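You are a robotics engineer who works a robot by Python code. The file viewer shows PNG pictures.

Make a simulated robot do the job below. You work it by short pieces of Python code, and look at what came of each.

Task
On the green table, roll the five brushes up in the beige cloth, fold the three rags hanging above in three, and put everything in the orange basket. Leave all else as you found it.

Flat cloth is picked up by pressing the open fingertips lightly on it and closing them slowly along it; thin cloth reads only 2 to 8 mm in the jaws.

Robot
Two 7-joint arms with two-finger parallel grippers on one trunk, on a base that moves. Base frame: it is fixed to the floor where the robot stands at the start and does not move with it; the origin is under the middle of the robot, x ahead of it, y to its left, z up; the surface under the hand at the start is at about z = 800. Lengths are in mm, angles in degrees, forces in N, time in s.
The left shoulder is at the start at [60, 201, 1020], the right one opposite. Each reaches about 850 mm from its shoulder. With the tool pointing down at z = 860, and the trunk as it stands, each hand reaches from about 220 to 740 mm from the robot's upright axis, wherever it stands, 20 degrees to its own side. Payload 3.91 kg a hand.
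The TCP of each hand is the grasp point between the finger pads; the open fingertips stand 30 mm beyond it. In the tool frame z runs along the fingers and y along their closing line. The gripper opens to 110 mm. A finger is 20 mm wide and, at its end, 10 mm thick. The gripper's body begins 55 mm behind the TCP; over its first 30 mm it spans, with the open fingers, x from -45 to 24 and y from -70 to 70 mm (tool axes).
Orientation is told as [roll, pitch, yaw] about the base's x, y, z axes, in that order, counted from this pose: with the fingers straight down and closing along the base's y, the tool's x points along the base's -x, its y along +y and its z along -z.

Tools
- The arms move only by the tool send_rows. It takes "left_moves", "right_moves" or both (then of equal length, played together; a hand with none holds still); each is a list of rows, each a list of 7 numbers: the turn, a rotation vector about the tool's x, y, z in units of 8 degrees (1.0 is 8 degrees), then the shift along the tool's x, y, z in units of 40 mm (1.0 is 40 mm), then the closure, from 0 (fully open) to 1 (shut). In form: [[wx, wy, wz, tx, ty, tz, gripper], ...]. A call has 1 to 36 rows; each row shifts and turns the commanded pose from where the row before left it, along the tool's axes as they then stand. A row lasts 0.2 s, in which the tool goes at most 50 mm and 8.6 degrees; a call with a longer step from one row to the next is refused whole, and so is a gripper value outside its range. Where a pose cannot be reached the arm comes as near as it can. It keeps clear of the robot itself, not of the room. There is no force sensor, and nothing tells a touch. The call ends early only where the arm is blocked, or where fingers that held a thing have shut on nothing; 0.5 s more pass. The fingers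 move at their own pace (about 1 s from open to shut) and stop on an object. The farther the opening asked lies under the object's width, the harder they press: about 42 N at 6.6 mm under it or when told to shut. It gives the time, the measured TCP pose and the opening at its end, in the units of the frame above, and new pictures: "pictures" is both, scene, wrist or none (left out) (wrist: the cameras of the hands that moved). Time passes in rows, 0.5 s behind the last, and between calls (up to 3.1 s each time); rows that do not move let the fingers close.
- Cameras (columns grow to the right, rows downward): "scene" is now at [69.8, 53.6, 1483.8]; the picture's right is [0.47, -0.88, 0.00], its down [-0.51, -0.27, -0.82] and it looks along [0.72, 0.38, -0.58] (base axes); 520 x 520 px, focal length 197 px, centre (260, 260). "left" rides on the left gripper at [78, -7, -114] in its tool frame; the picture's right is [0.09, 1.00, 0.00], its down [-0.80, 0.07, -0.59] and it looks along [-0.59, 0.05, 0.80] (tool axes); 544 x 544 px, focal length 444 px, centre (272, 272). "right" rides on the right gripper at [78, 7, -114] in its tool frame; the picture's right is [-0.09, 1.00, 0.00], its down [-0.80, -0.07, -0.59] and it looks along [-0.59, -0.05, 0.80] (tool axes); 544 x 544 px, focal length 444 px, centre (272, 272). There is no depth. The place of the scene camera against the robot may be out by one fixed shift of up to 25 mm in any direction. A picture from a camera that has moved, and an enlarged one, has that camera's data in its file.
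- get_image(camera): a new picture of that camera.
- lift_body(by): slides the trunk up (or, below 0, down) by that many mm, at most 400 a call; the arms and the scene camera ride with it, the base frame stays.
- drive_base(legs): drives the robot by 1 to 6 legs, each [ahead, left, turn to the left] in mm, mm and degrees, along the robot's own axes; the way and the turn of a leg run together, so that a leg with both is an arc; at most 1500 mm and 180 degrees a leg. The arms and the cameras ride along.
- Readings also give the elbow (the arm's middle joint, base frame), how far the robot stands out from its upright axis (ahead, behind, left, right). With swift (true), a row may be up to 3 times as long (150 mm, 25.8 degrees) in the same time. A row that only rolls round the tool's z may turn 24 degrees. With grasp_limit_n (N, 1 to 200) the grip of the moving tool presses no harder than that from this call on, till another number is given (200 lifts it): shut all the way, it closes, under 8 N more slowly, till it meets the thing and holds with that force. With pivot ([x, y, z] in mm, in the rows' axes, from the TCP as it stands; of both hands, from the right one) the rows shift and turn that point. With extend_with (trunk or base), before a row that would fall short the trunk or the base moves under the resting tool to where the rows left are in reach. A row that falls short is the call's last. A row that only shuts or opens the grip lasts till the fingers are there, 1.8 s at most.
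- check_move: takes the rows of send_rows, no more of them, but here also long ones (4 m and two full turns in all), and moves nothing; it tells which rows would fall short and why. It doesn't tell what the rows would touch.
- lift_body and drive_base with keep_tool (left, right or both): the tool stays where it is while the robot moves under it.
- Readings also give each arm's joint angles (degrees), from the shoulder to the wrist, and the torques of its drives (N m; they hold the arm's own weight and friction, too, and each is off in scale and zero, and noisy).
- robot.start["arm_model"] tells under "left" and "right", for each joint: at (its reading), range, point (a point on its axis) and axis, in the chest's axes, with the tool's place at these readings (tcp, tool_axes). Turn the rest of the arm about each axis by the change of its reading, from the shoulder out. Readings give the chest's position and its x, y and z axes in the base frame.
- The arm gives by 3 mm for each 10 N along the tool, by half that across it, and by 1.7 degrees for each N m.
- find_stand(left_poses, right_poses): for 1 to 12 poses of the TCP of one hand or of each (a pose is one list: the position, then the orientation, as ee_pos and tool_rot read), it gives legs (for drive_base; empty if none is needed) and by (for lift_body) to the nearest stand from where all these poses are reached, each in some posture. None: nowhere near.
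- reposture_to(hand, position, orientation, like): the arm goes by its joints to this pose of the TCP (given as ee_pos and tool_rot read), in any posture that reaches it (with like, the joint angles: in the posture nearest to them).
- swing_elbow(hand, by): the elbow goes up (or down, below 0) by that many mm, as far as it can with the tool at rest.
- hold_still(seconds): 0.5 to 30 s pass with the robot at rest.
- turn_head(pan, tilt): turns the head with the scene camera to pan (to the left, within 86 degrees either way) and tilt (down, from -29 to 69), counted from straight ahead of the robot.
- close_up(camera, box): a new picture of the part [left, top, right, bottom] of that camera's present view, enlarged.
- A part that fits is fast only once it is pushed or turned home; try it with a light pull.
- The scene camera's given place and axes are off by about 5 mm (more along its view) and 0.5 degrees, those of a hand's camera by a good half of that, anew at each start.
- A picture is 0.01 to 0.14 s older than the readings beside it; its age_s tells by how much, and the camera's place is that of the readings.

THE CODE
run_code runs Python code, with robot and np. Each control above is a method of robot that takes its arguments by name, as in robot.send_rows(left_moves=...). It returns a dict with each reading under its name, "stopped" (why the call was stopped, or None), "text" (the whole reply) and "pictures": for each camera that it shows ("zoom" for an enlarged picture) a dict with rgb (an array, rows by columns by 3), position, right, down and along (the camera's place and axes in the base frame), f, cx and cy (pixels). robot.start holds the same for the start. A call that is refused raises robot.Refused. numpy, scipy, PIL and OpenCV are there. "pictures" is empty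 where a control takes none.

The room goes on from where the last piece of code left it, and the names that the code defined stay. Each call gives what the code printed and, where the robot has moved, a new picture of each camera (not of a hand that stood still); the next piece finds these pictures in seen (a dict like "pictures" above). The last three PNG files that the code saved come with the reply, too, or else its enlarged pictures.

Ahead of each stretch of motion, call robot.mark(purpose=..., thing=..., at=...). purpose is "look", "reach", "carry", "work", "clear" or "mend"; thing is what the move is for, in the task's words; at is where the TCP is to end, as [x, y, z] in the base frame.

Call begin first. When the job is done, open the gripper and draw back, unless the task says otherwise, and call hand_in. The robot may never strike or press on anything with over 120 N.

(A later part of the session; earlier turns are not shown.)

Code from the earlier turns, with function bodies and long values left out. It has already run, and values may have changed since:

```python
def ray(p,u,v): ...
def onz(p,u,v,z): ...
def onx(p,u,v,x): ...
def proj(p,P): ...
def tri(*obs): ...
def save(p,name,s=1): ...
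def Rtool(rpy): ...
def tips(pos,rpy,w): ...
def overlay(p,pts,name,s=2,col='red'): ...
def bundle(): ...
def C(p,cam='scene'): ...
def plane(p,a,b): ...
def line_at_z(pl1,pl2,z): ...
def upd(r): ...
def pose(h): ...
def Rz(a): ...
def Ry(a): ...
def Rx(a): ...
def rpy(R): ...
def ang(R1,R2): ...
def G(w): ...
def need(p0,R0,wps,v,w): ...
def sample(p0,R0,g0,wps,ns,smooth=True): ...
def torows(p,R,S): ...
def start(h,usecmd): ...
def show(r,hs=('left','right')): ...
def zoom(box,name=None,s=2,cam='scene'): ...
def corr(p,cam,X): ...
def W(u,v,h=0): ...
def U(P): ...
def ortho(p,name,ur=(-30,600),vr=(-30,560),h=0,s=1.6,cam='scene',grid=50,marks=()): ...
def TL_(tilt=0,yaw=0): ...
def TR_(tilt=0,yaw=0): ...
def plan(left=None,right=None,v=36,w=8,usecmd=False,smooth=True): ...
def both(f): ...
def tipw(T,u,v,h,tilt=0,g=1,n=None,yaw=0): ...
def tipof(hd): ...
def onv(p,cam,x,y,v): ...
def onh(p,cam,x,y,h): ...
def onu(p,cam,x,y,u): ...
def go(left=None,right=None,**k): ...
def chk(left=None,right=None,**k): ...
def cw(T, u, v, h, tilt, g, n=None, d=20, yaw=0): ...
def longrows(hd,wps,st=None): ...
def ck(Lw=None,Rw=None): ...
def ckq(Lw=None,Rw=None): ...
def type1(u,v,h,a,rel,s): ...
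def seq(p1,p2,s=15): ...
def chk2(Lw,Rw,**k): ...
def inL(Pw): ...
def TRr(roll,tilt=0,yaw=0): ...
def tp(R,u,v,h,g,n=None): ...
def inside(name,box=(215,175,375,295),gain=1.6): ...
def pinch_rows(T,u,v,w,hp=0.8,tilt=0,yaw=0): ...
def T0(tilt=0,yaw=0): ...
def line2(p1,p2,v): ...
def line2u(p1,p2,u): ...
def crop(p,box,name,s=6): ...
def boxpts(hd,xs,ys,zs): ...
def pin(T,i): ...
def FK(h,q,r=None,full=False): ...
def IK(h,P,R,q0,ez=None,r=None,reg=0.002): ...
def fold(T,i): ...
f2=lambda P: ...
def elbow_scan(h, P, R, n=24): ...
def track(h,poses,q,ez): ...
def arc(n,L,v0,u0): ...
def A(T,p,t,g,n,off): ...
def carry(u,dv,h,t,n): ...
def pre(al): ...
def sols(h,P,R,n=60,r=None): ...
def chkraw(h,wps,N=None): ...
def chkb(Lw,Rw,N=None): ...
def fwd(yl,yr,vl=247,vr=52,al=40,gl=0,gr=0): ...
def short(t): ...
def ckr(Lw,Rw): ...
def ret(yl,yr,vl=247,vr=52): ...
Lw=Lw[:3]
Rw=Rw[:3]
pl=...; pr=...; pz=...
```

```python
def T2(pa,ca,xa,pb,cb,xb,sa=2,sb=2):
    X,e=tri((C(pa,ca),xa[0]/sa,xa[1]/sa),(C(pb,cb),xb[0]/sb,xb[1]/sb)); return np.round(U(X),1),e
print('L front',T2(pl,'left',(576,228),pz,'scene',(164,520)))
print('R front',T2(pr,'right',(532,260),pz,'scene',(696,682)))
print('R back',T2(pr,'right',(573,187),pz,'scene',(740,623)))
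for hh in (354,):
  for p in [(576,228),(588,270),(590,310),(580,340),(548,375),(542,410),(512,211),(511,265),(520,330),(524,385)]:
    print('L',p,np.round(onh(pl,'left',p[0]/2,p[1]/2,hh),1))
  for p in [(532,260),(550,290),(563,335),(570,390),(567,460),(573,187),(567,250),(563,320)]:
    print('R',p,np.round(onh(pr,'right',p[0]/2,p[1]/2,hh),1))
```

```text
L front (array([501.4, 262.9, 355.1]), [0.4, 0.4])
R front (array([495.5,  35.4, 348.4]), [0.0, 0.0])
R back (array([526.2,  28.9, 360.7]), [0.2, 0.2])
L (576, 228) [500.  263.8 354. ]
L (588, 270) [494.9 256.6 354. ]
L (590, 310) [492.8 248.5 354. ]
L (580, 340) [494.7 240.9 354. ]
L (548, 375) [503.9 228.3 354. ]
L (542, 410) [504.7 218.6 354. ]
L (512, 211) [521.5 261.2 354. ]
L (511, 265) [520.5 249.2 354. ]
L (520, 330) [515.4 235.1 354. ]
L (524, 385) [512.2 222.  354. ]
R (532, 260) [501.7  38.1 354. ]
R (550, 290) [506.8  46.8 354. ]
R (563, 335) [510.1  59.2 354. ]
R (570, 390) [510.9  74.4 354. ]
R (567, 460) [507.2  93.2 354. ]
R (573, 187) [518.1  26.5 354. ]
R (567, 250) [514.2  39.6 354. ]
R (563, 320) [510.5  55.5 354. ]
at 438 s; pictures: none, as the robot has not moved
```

```python
offL=np.array([3.4,-1.6,0.3]); offR=np.array([0,-4.9,-2.2])
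Lw=[A(TL_,(490,247,350),-130,G(40),2,offL),A(TL_,(495,247,364),-130,G(40),1,offL),A(TL_,(495,247,377),-130,G(38),2,offL)]
Rw=[A(TR_,(496,50,345),-130,G(40),2,offR),A(TR_,(501,50,359),-130,G(38),1,offR),A(TR_,(501,50,372),-130,G(34),2,offR)]
if chk2(Lw,Rw):
    robot.mark(purpose='reach',thing='blue rag',at=list(Lw[-1][0]))
    r=go(Lw,Rw,pictures='wrist')
    print(tipof('left'),tipof('right'))
    pl=r['pictures']['left'];pr=r['pictures']['right']; save(pl,'l.png',2); save(pr,'r.png',2)
    pz=zoom([275,135,395,255],'z.png')
```

```text
5 every row is in reach
left err [ 3.9 -1.8  0.8] ang 0.4
right err [-0.3 -4.8 -2.4] ang 0.6
t 439.6 stopped None
left [871.9, 480.9, 1215.7] [129.7, -0.2, -94.7] w 37.5 q [8.1, 66.8, 27.5, 72.1, -35.5, -73.1, -111.7] tq [-6.51, -18.13, 4.56, -4.17, -0.31, -0.96, -0.05] elb [474.0, 623.0, 1241.0]
right [861.6, 284.1, 1210.0] [-129.7, -0.5, 85.3] w 35.9 q [-35.0, 68.7, -37.0, 82.0, 34.4, -87.9, -100.0] tq [-5.8, -16.97, -2.15, -5.53, -0.14, -1.03, -0.03] elb [492.0, 258.0, 1309.0]
[495.7 247.1 377.4] [501.2  49.9 371.7]
at 440 s; pictures: scene, right, left, l.png, r.png, z.png
```

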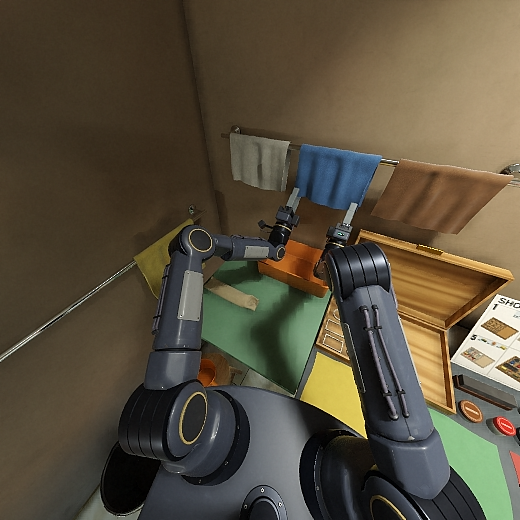

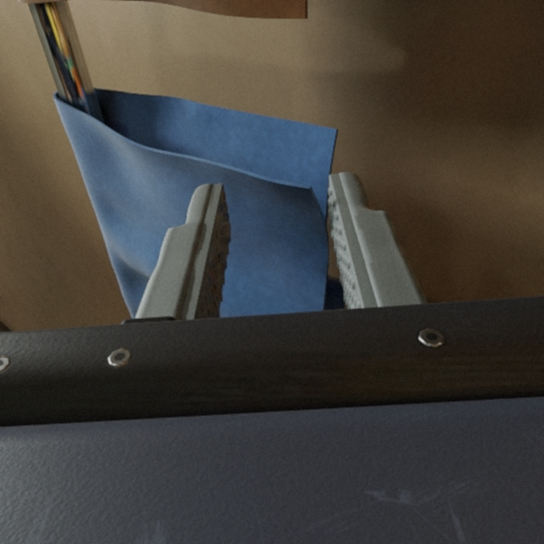

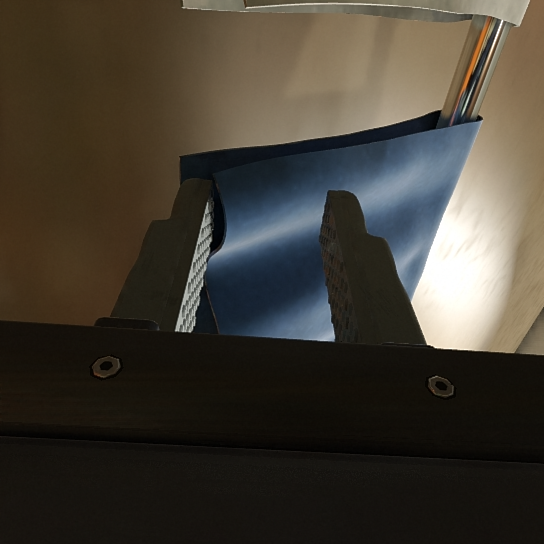

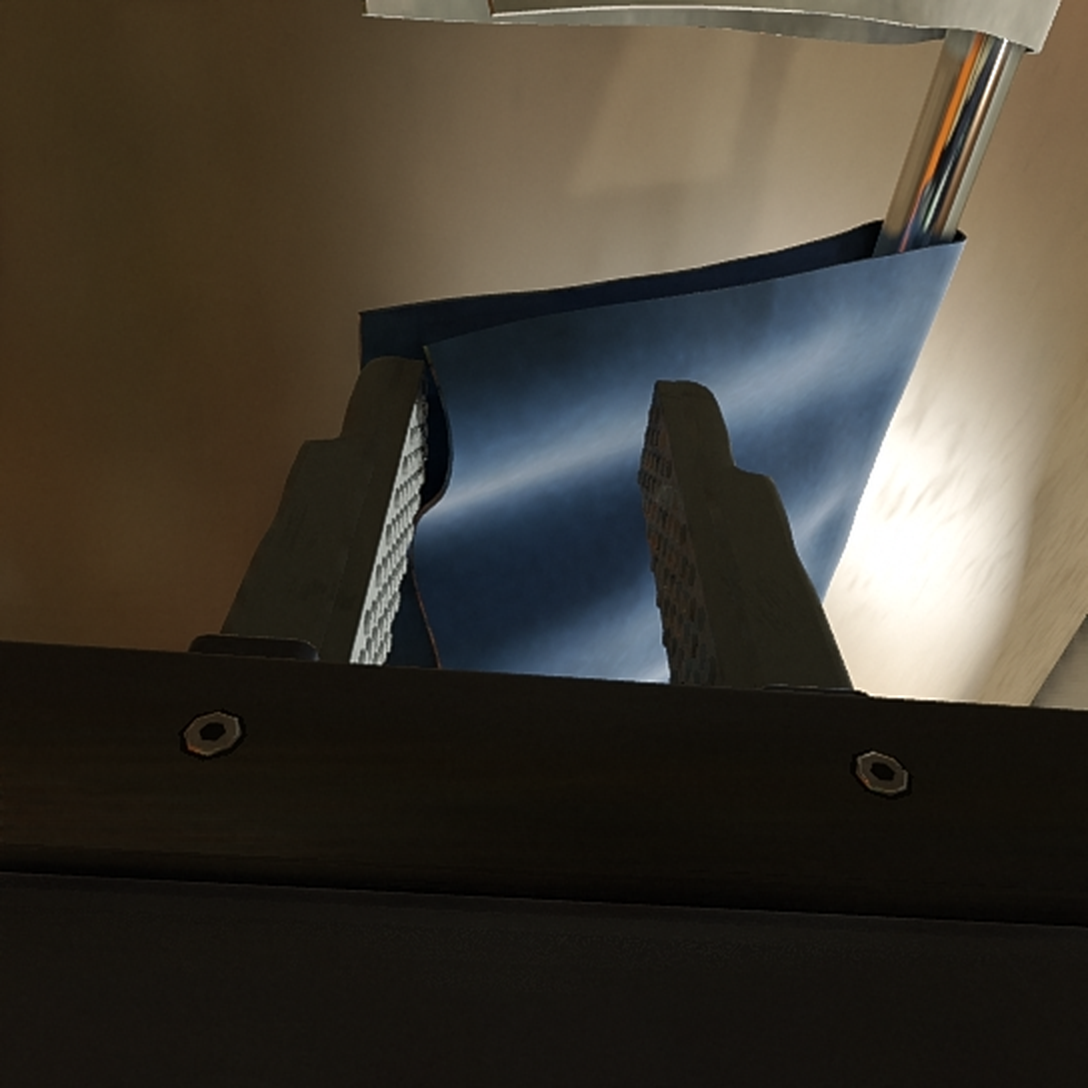

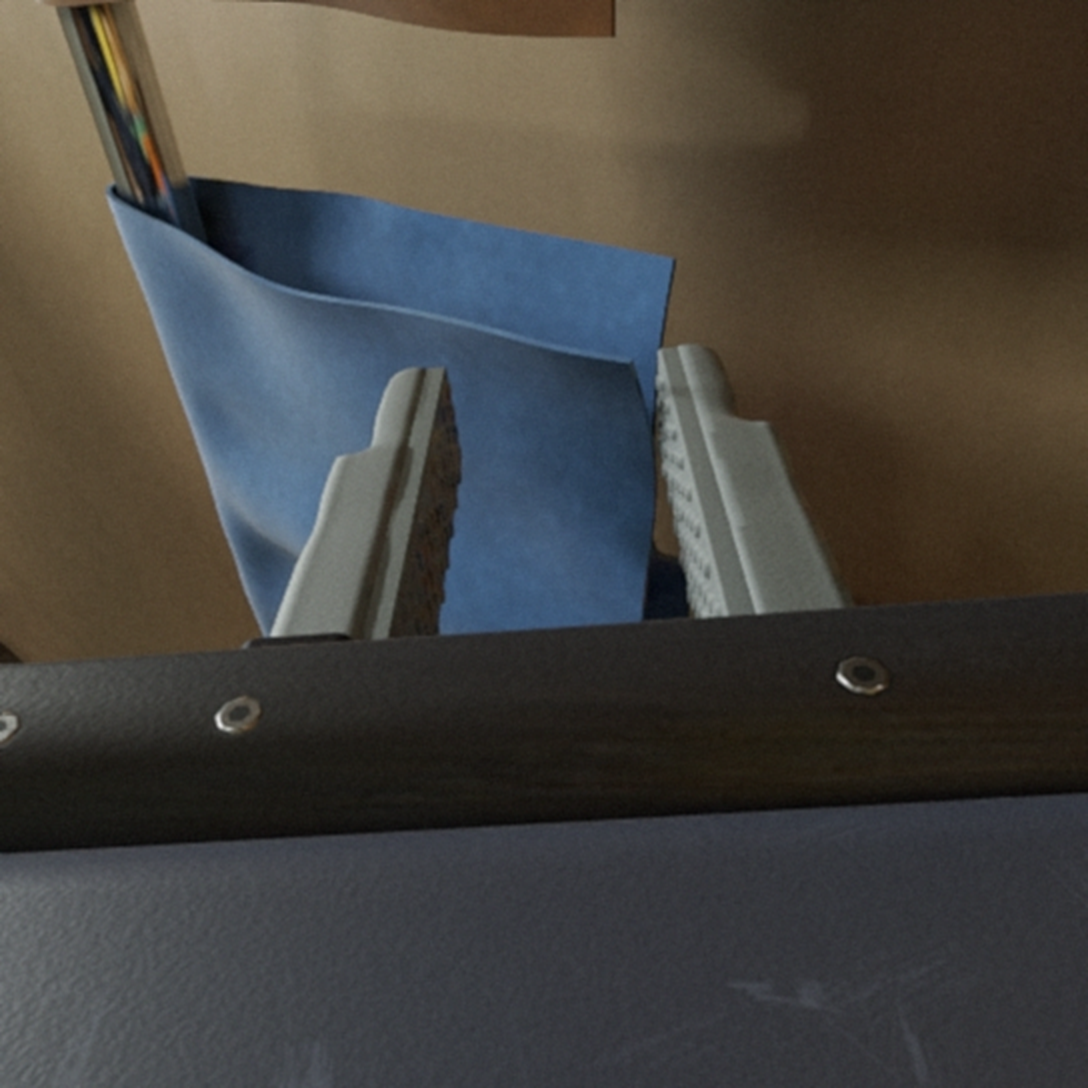

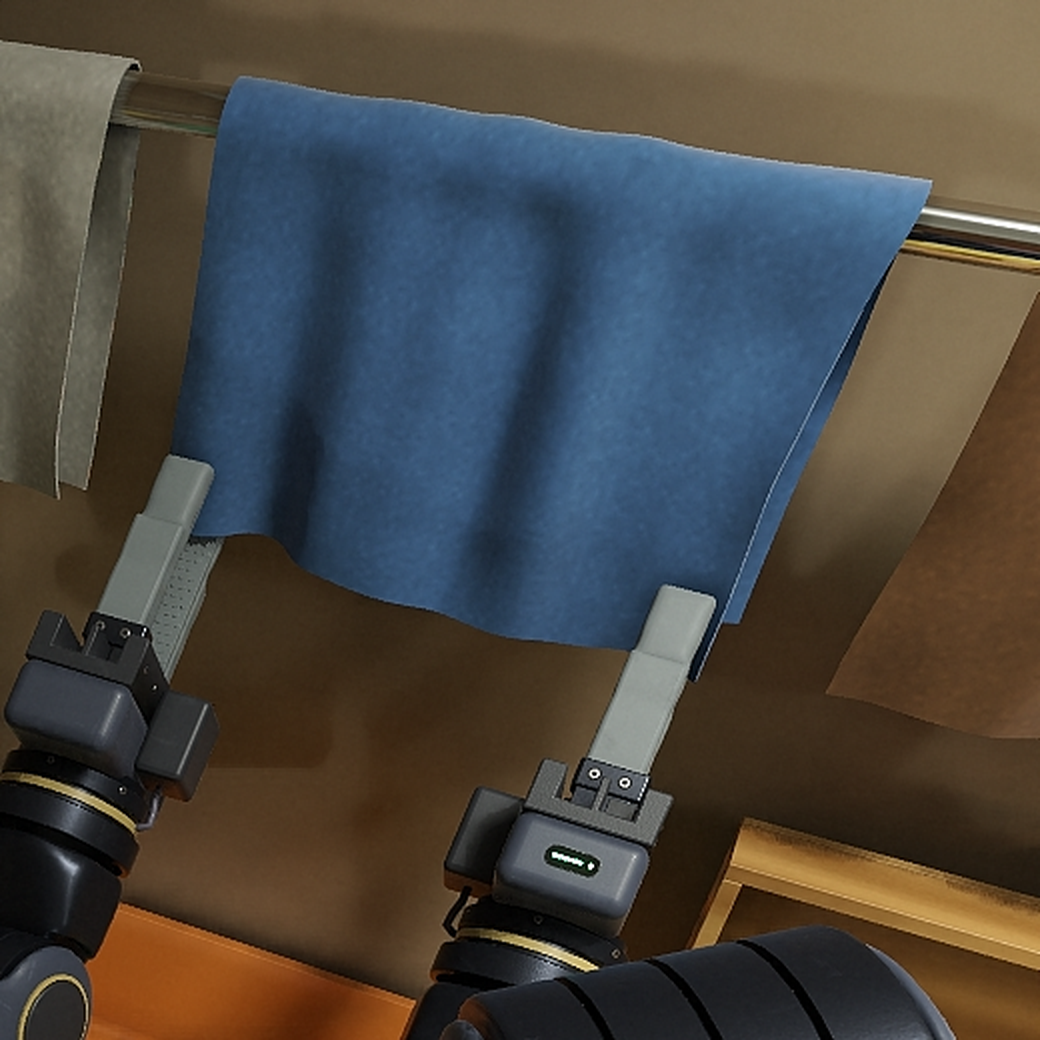

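```python
Lw=[A(TL_,(495,247,376),-130,G(18),1,offL),A(TL_,(494,247,375),-130,1,1,offL)]
Rw=[A(TR_,(501,50,371),-130,G(16),1,offR),A(TR_,(500,50,371),-130,1,1,offR)]
r=go(Lw,Rw,pictures='wrist',grasp_limit_n=30)
print(tipof('left'),tipof('right'))
pl=r['pictures']['left'];pr=r['pictures']['right']; save(pl,'l.png',2); save(pr,'r.png',2)
pz=zoom([275,135,395,255],'z.png')
```

```text
left err [ 3.4 -1.8  1. ] ang 0.6
right err [-0.1 -4.9 -2.2] ang 0.6
t 441.5 stopped None
left [870.4, 481.0, 1213.9] [129.5, -0.3, -94.7] w 2.3 q [8.2, 66.7, 27.4, 72.6, -35.3, -73.4, -111.8] tq [-6.57, -18.43, 4.57, -4.04, -0.32, -0.76, 0.02] elb [474.0, 624.0, 1241.0]
right [860.8, 284.1, 1209.2] [-129.7, -0.5, 85.3] w 9.9 q [-35.0, 68.7, -37.0, 82.1, 34.4, -88.0, -99.9] tq [-5.93, -17.66, -2.44, -5.35, -0.23, -0.98, -0.02] elb [492.0, 258.0, 1308.0]
[494.3 247.1 375.5] [500.4  49.8 370.9]
at 443 s; pictures: scene, right, left, l.png, r.png, z.png
```

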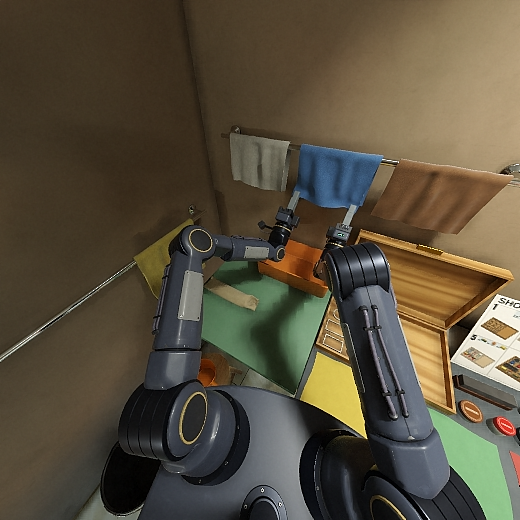

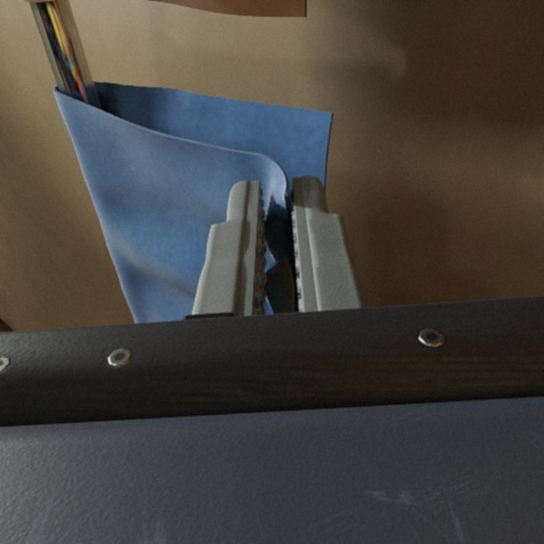

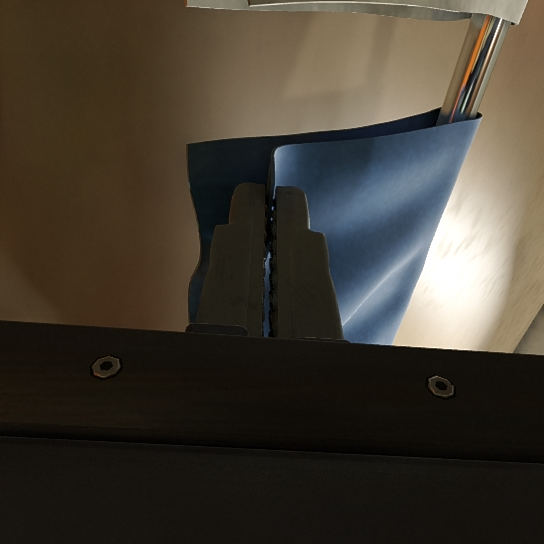

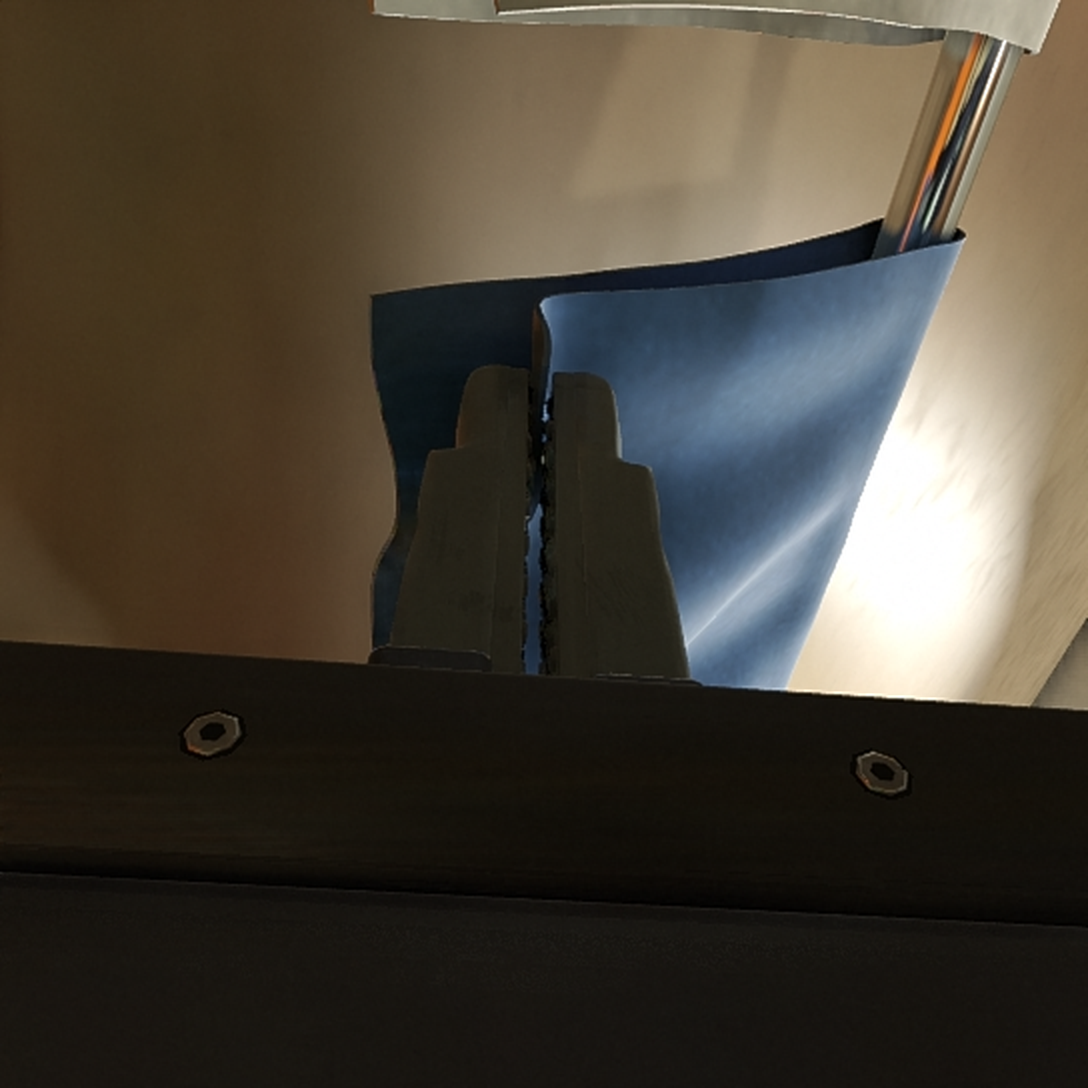

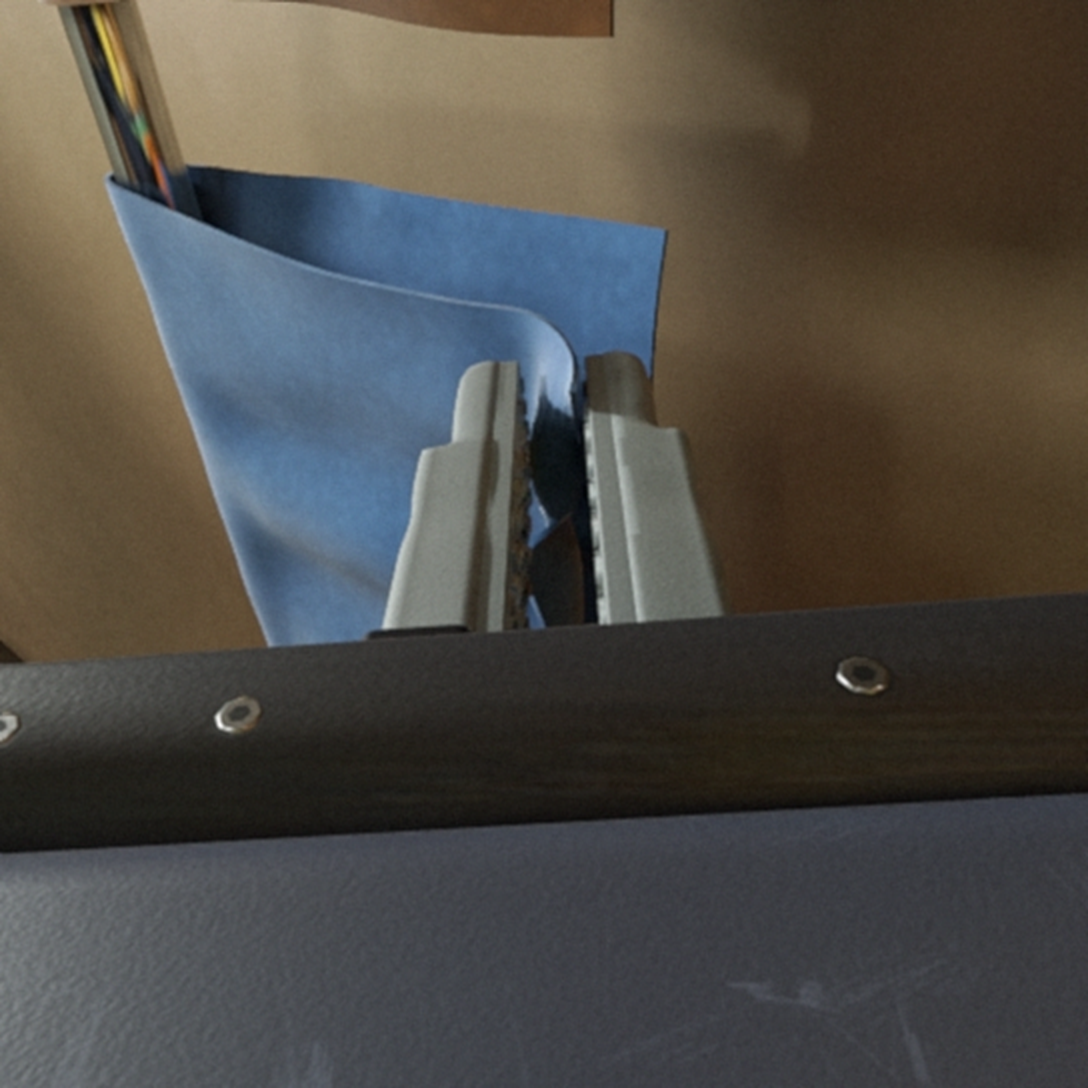

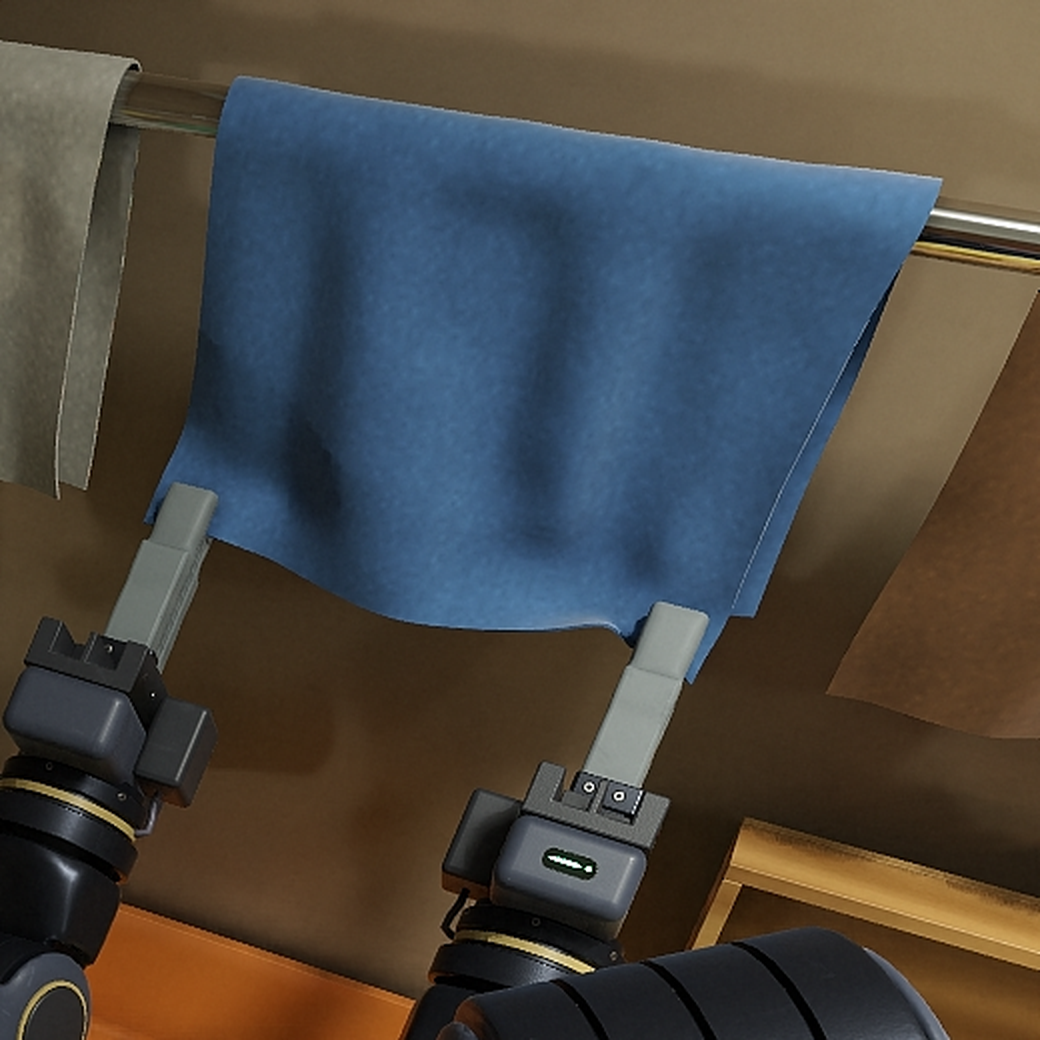

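```python
zr=zoom([210,130,370,320],'zr.png',cam='right')
z2=zoom([338,195,368,225],'z2.png')
print(r['text'][:1500])
```

```text
time: 441.5
left_ee_pos: [870.4, 481.0, 1213.9]
left_tool_rot: [129.5, -0.3, -94.7]
left_width: 2.3
left_joint angles: [8.2, 66.7, 27.4, 72.6, -35.3, -73.4, -111.8]
left_joint torques: [-6.57, -18.43, 4.57, -4.04, -0.32, -0.76, 0.02]
left_elbow: [474.0, 624.0, 1241.0]
right_ee_pos: [860.8, 284.1, 1209.2]
right_tool_rot: [-129.7, -0.5, 85.3]
right_width: 9.9
right_joint angles: [-35.0, 68.7, -37.0, 82.1, 34.4, -88.0, -99.9]
right_joint torques: [-5.93, -17.66, -2.44, -5.35, -0.23, -0.98, -0.02]
right_elbow: [492.0, 258.0, 1308.0]
left joints allow a turn about the tool's z of: [140.0, -310.0]
right joints allow a turn about the tool's z of: [350.0, -90.0]
trunk travel left (down, up): [-575.0, 15.0]
robot x, y, heading: [161.6, 272.7, 10.2]
stands out: [760.0, 290.0, 370.0, 300.0]
chest position: [168.7, 273.5, 1130.9]
chest axes: [[0.9831, 0.1829, -0.0028], [-0.1829, 0.9831, -0.0005], [0.0027, 0.001, 1.0]]
head pan, tilt: [14.9, 45.1]
at 443 s; pictures: zr.png, z2.png
```

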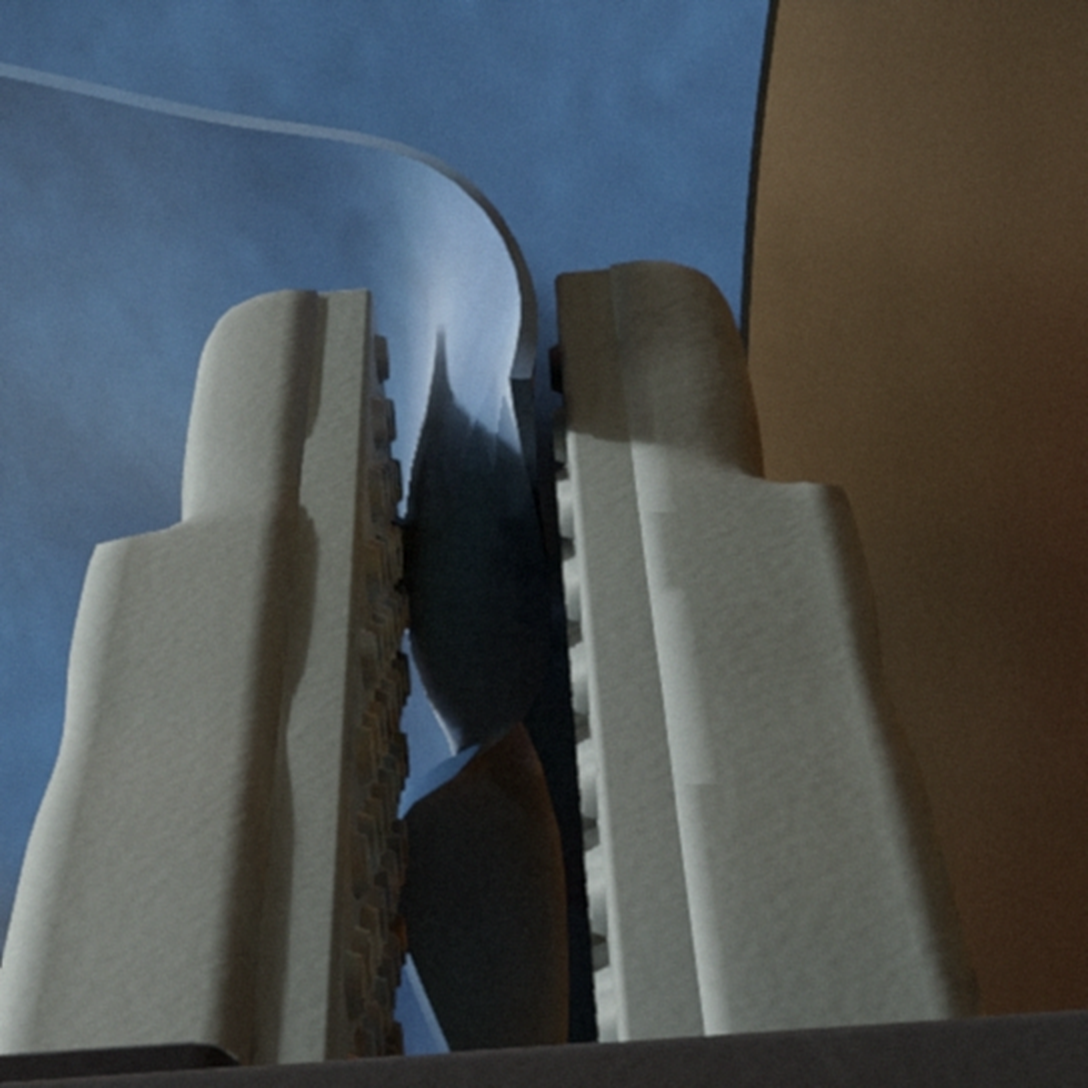

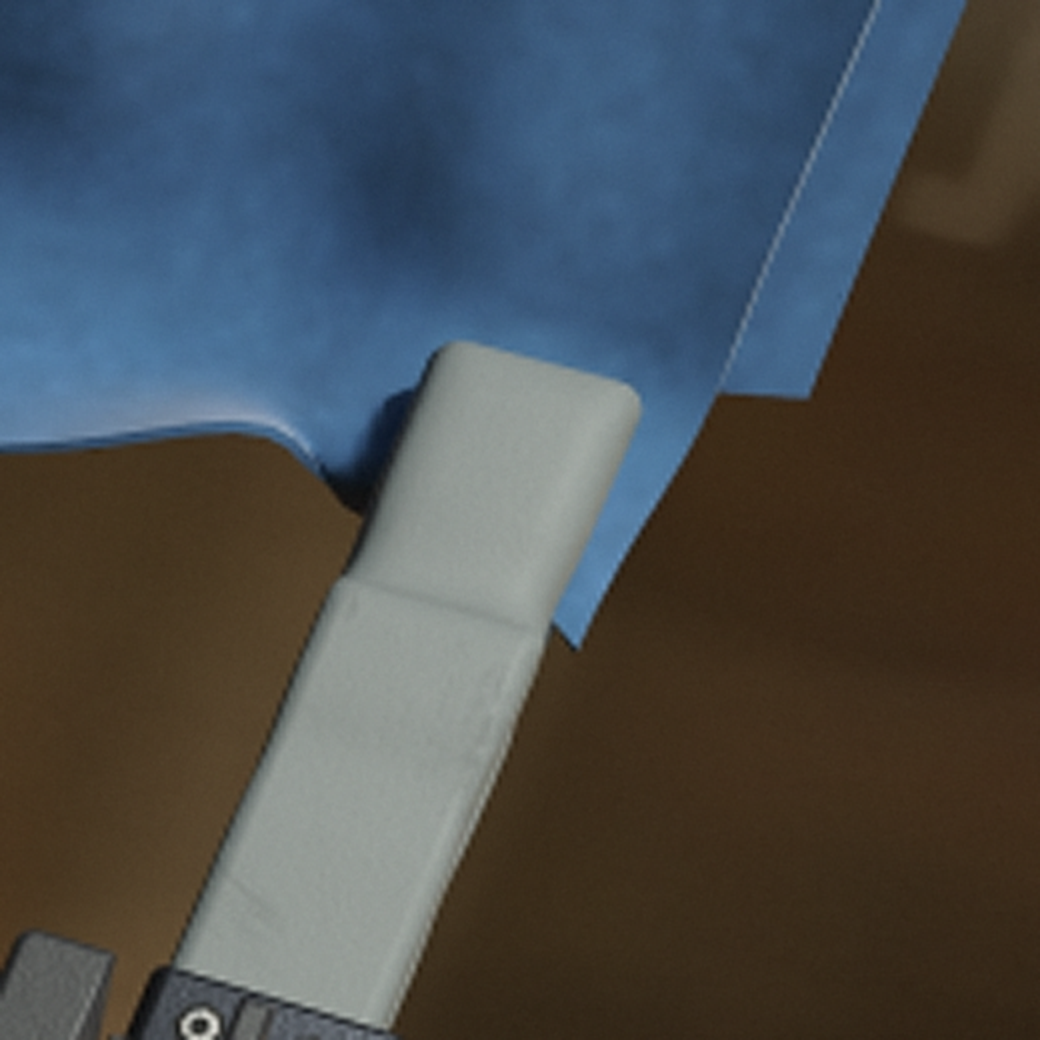

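```python
def two(u,vl,vr,h,t,n,yl=0,yr=0,g=1,du=0): 
    return tipw(TL_,*(np.array([u+du,vl,h],float)-offL),t,g,n,yl),tipw(TR_,*(np.array([u-du,vr,h],float)-offR),t,g,n,yr)
def LR(pts): return [p[0] for p in pts],[p[1] for p in pts]
allp=[two(470,247,48,385,-122,3,-3,5),two(420,246,45,412,-102,3,-12,20),two(340,240,38,455,-75,4,-15,25),two(255,232,30,475,-52,4,-15,25),two(300,226,23,360,-35,5,-5,8),two(60,226,23,107,0,9)]
chk2(*LR(allp))
Lw,Rw=LR(allp[:2])
if chk2(Lw,Rw):
    robot.mark(purpose='carry',thing='blue rag',at=list(allp[3][0][0]))
    r=go(Lw,Rw,pictures='wrist')
    print(tipof('left'),tipof('right'))
    pl=r['pictures']['left'];pr=r['pictures']['right']; save(pl,'l.png',2); save(pr,'r.png',2)
    pz=zoom([275,135,395,255],'z.png')
```

```text
30 every row is in reach
6 every row is in reach
left err [ 3.5 -1.7  1.2] ang 0.6
right err [-0.3 -5.6 -2.8] ang 0.4
t 444.3 stopped None
left [791.5, 492.6, 1264.2] [101.5, -0.2, -106.8] w 2.1 q [16.9, 35.4, 30.9, 98.3, -32.1, -40.0, -99.7] tq [-4.97, -13.51, 4.7, -5.54, -0.19, -1.06, 0.01] elb [345.0, 661.0, 1370.0]
right [775.1, 275.2, 1262.7] [-101.9, -0.2, 105.7] w 1.8 q [-48.7, 33.3, -40.7, 113.4, 8.4, -57.6, -94.4] tq [-3.56, -9.54, -0.38, -6.03, -0.09, -1.24, -0.01] elb [376.0, 141.0, 1444.0]
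[420.3 246.1 412.7] [420.2  44.5 411.4]
at 445 s; pictures: scene, right, left, l.png, r.png, z.png
```

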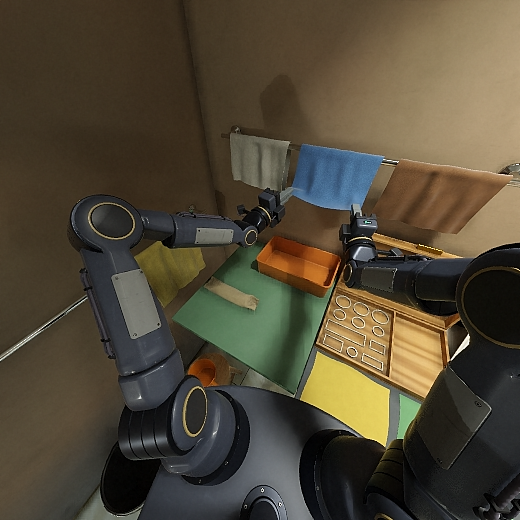

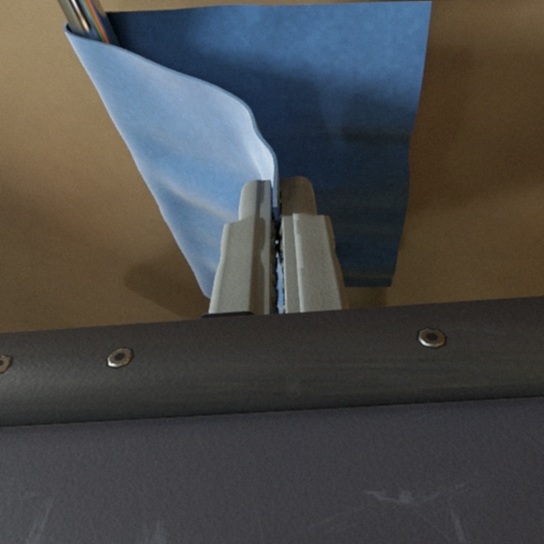

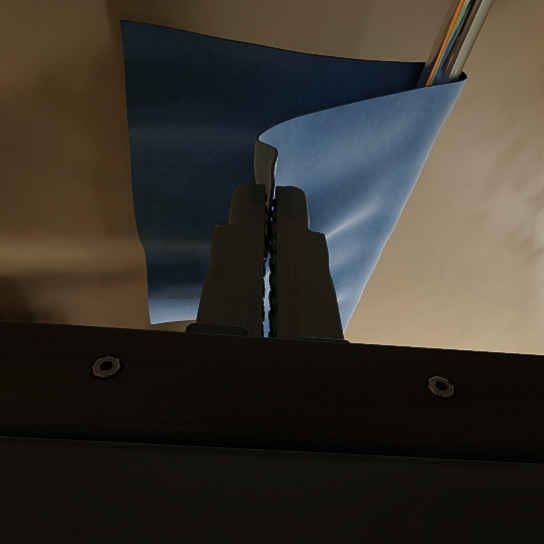

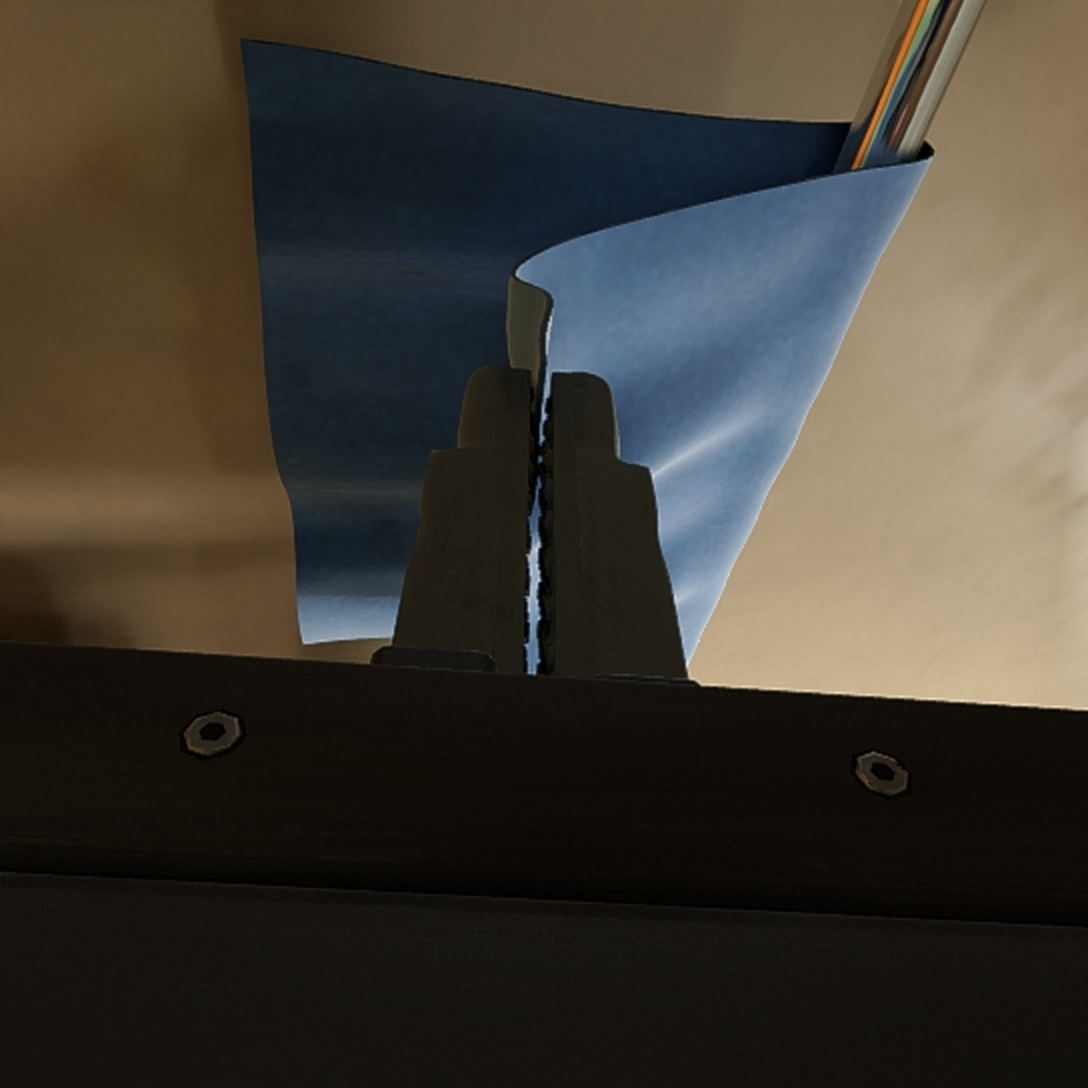

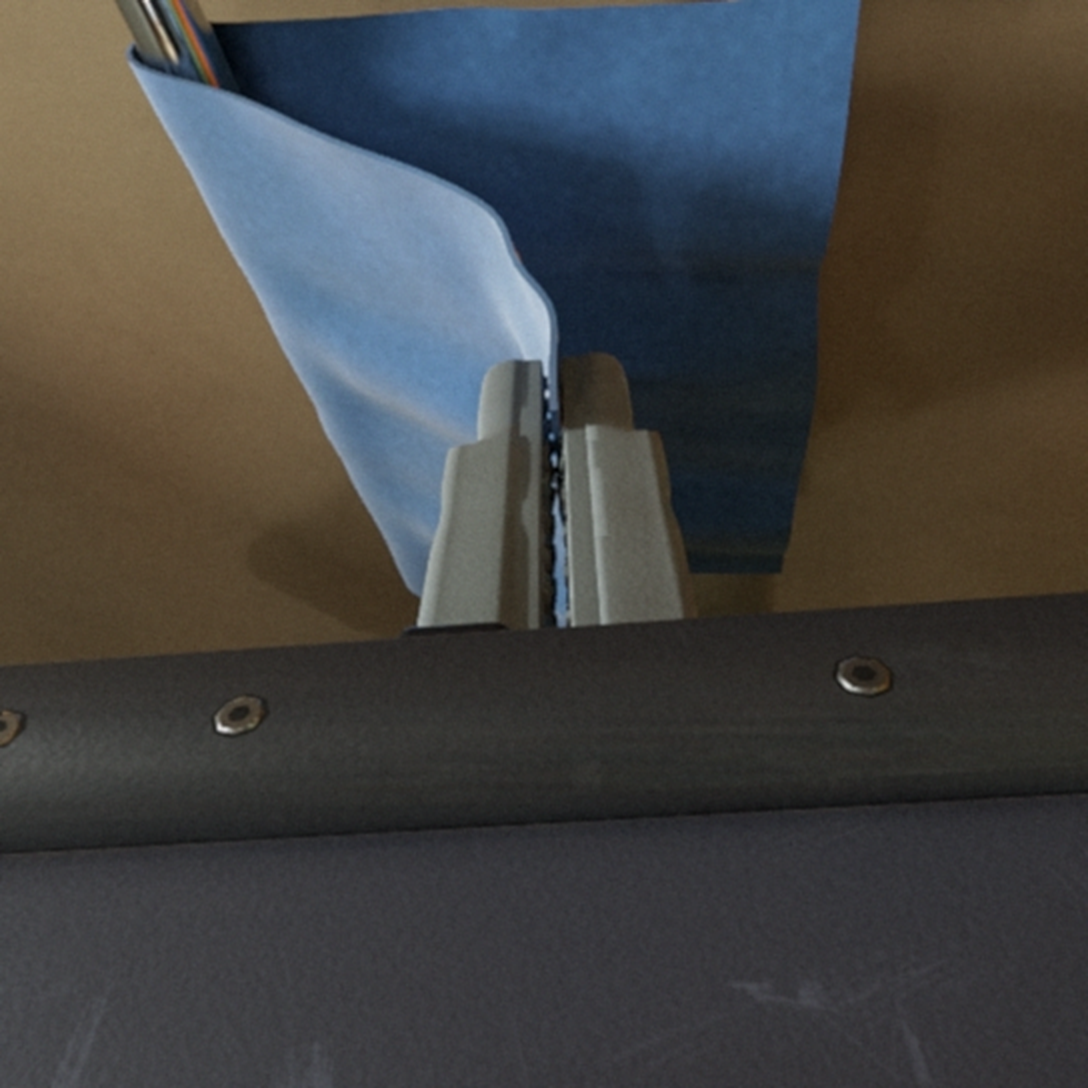

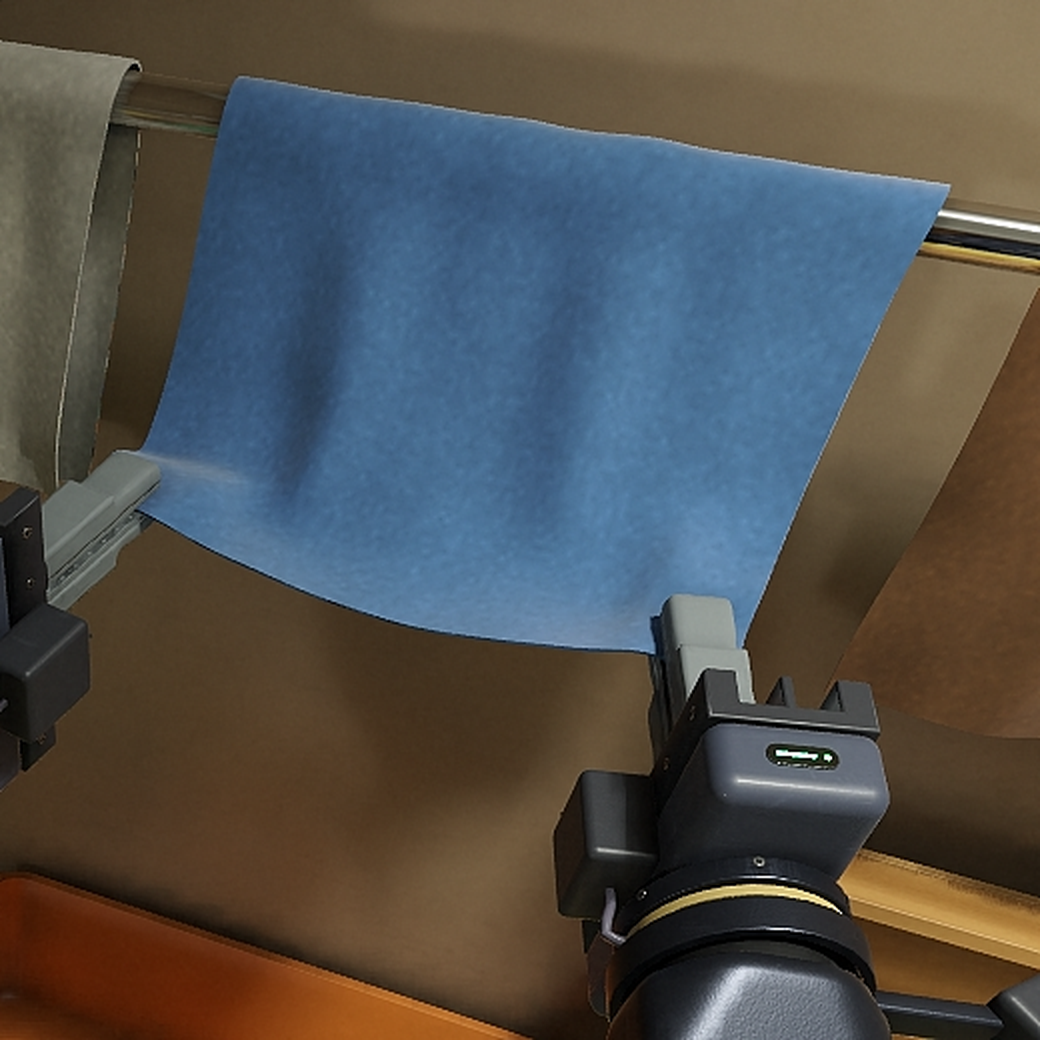

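```python
allp=[two(340,240,39,452,-78,4,-12,20),two(245,231,30,465,-55,5,-10,16)]
Lw,Rw=LR(allp)
chk2(*LR(allp+[two(300,226,23,360,-35,5,-3,5),two(60,226,23,107,0,9)]))
if chk2(Lw,Rw):
    robot.mark(purpose='carry',thing='blue rag',at=list(Lw[-1][0]))
    r=go(Lw,Rw,pictures='wrist')
    print(tipof('left'),tipof('right'))
    pl=r['pictures']['left'];pr=r['pictures']['right']
```

```text
25 every row is in reach
9 every row is in reach
left err [ 3.7 -2.1  2.6] ang 0.4
right err [-0.4 -6.  -2.1] ang 0.6
t 447.8 stopped None
left [620.4, 489.1, 1342.0] [54.7, -0.2, -104.7] w 2.1 q [54.0, -7.9, 69.0, 97.5, 2.1, 37.0, -107.3] tq [-1.56, -4.07, 1.58, -7.44, 0.06, -1.04, 0.0] elb [146.0, 554.0, 1458.0]
right [603.5, 276.8, 1339.8] [-55.0, -0.6, 101.3] w 1.8 q [-117.8, 43.6, -110.5, 103.5, 19.0, 39.8, -87.7] tq [-0.63, -4.22, -2.38, -7.78, -0.02, -1.1, -0.08] elb [135.0, 173.0, 1432.0]
[245.4 230.7 467.2] [245.   29.  465.1]
at 448 s; pictures: scene, right, left
```

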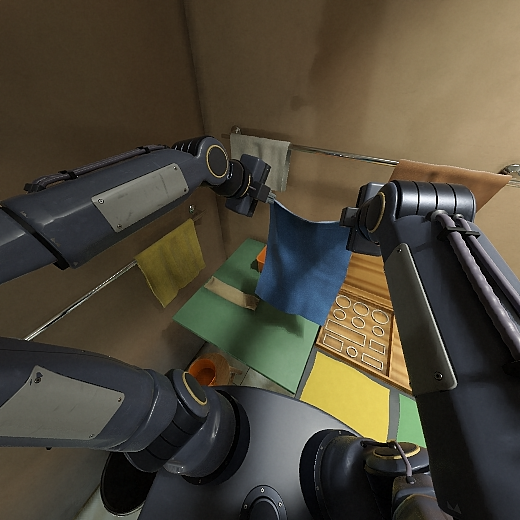

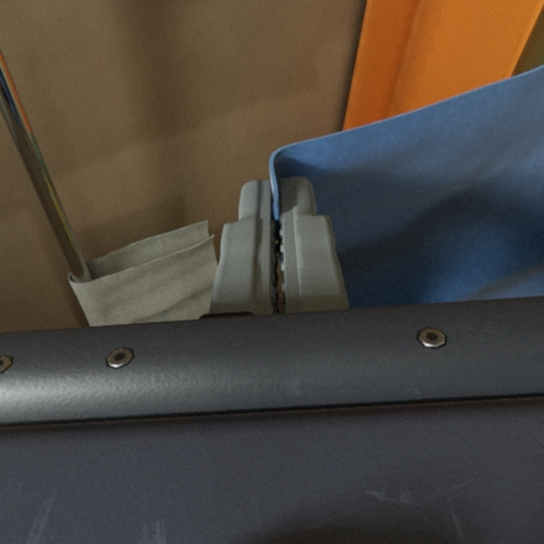

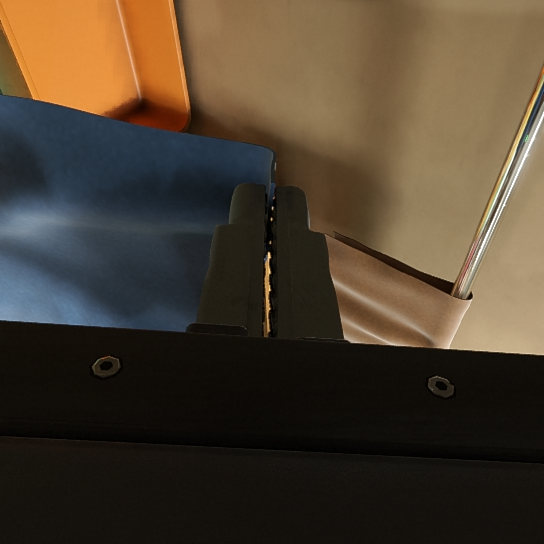

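```python
pz=zoom([230,185,380,335],'z.png')
```

```text
at 451 s; pictures: z.png
```

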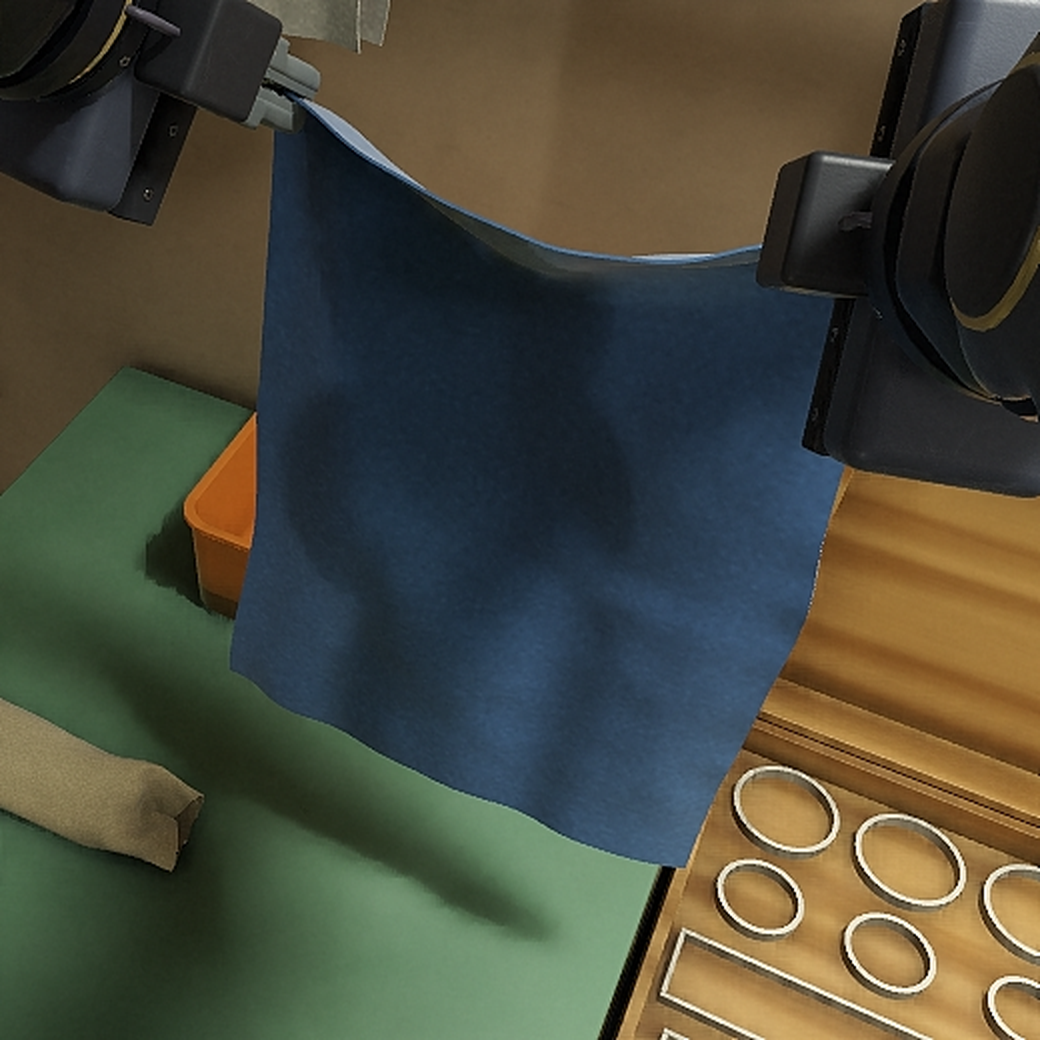

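```python
for u in (240,250,260):
    print(u,[np.round(onu(pz,'scene',x/2,y/2,u),1).tolist() for x,y in [(230,666),(684,868),(450,787)]])
print([np.round(onu(pz,'scene',x/2,y/2,u),1).tolist() for x,y,u in [(300,97,232),(550,248,232),(760,246,232),(550,275,245)]])
```

```text
240 [[240.0, 245.8, 129.3], [240.0, -2.6, 130.9], [240.0, 115.0, 111.4]]
250 [[250.0, 251.1, 115.3], [250.0, -3.3, 116.9], [250.0, 117.1, 97.0]]
260 [[260.0, 256.4, 101.3], [260.0, -3.9, 102.9], [260.0, 119.3, 82.5]]
[[232.0, 219.4, 472.8], [232.0, 121.0, 442.9], [232.0, 55.8, 465.6], [245.0, 122.0, 423.6]]
at 451 s; pictures: none, as the robot has not moved
```

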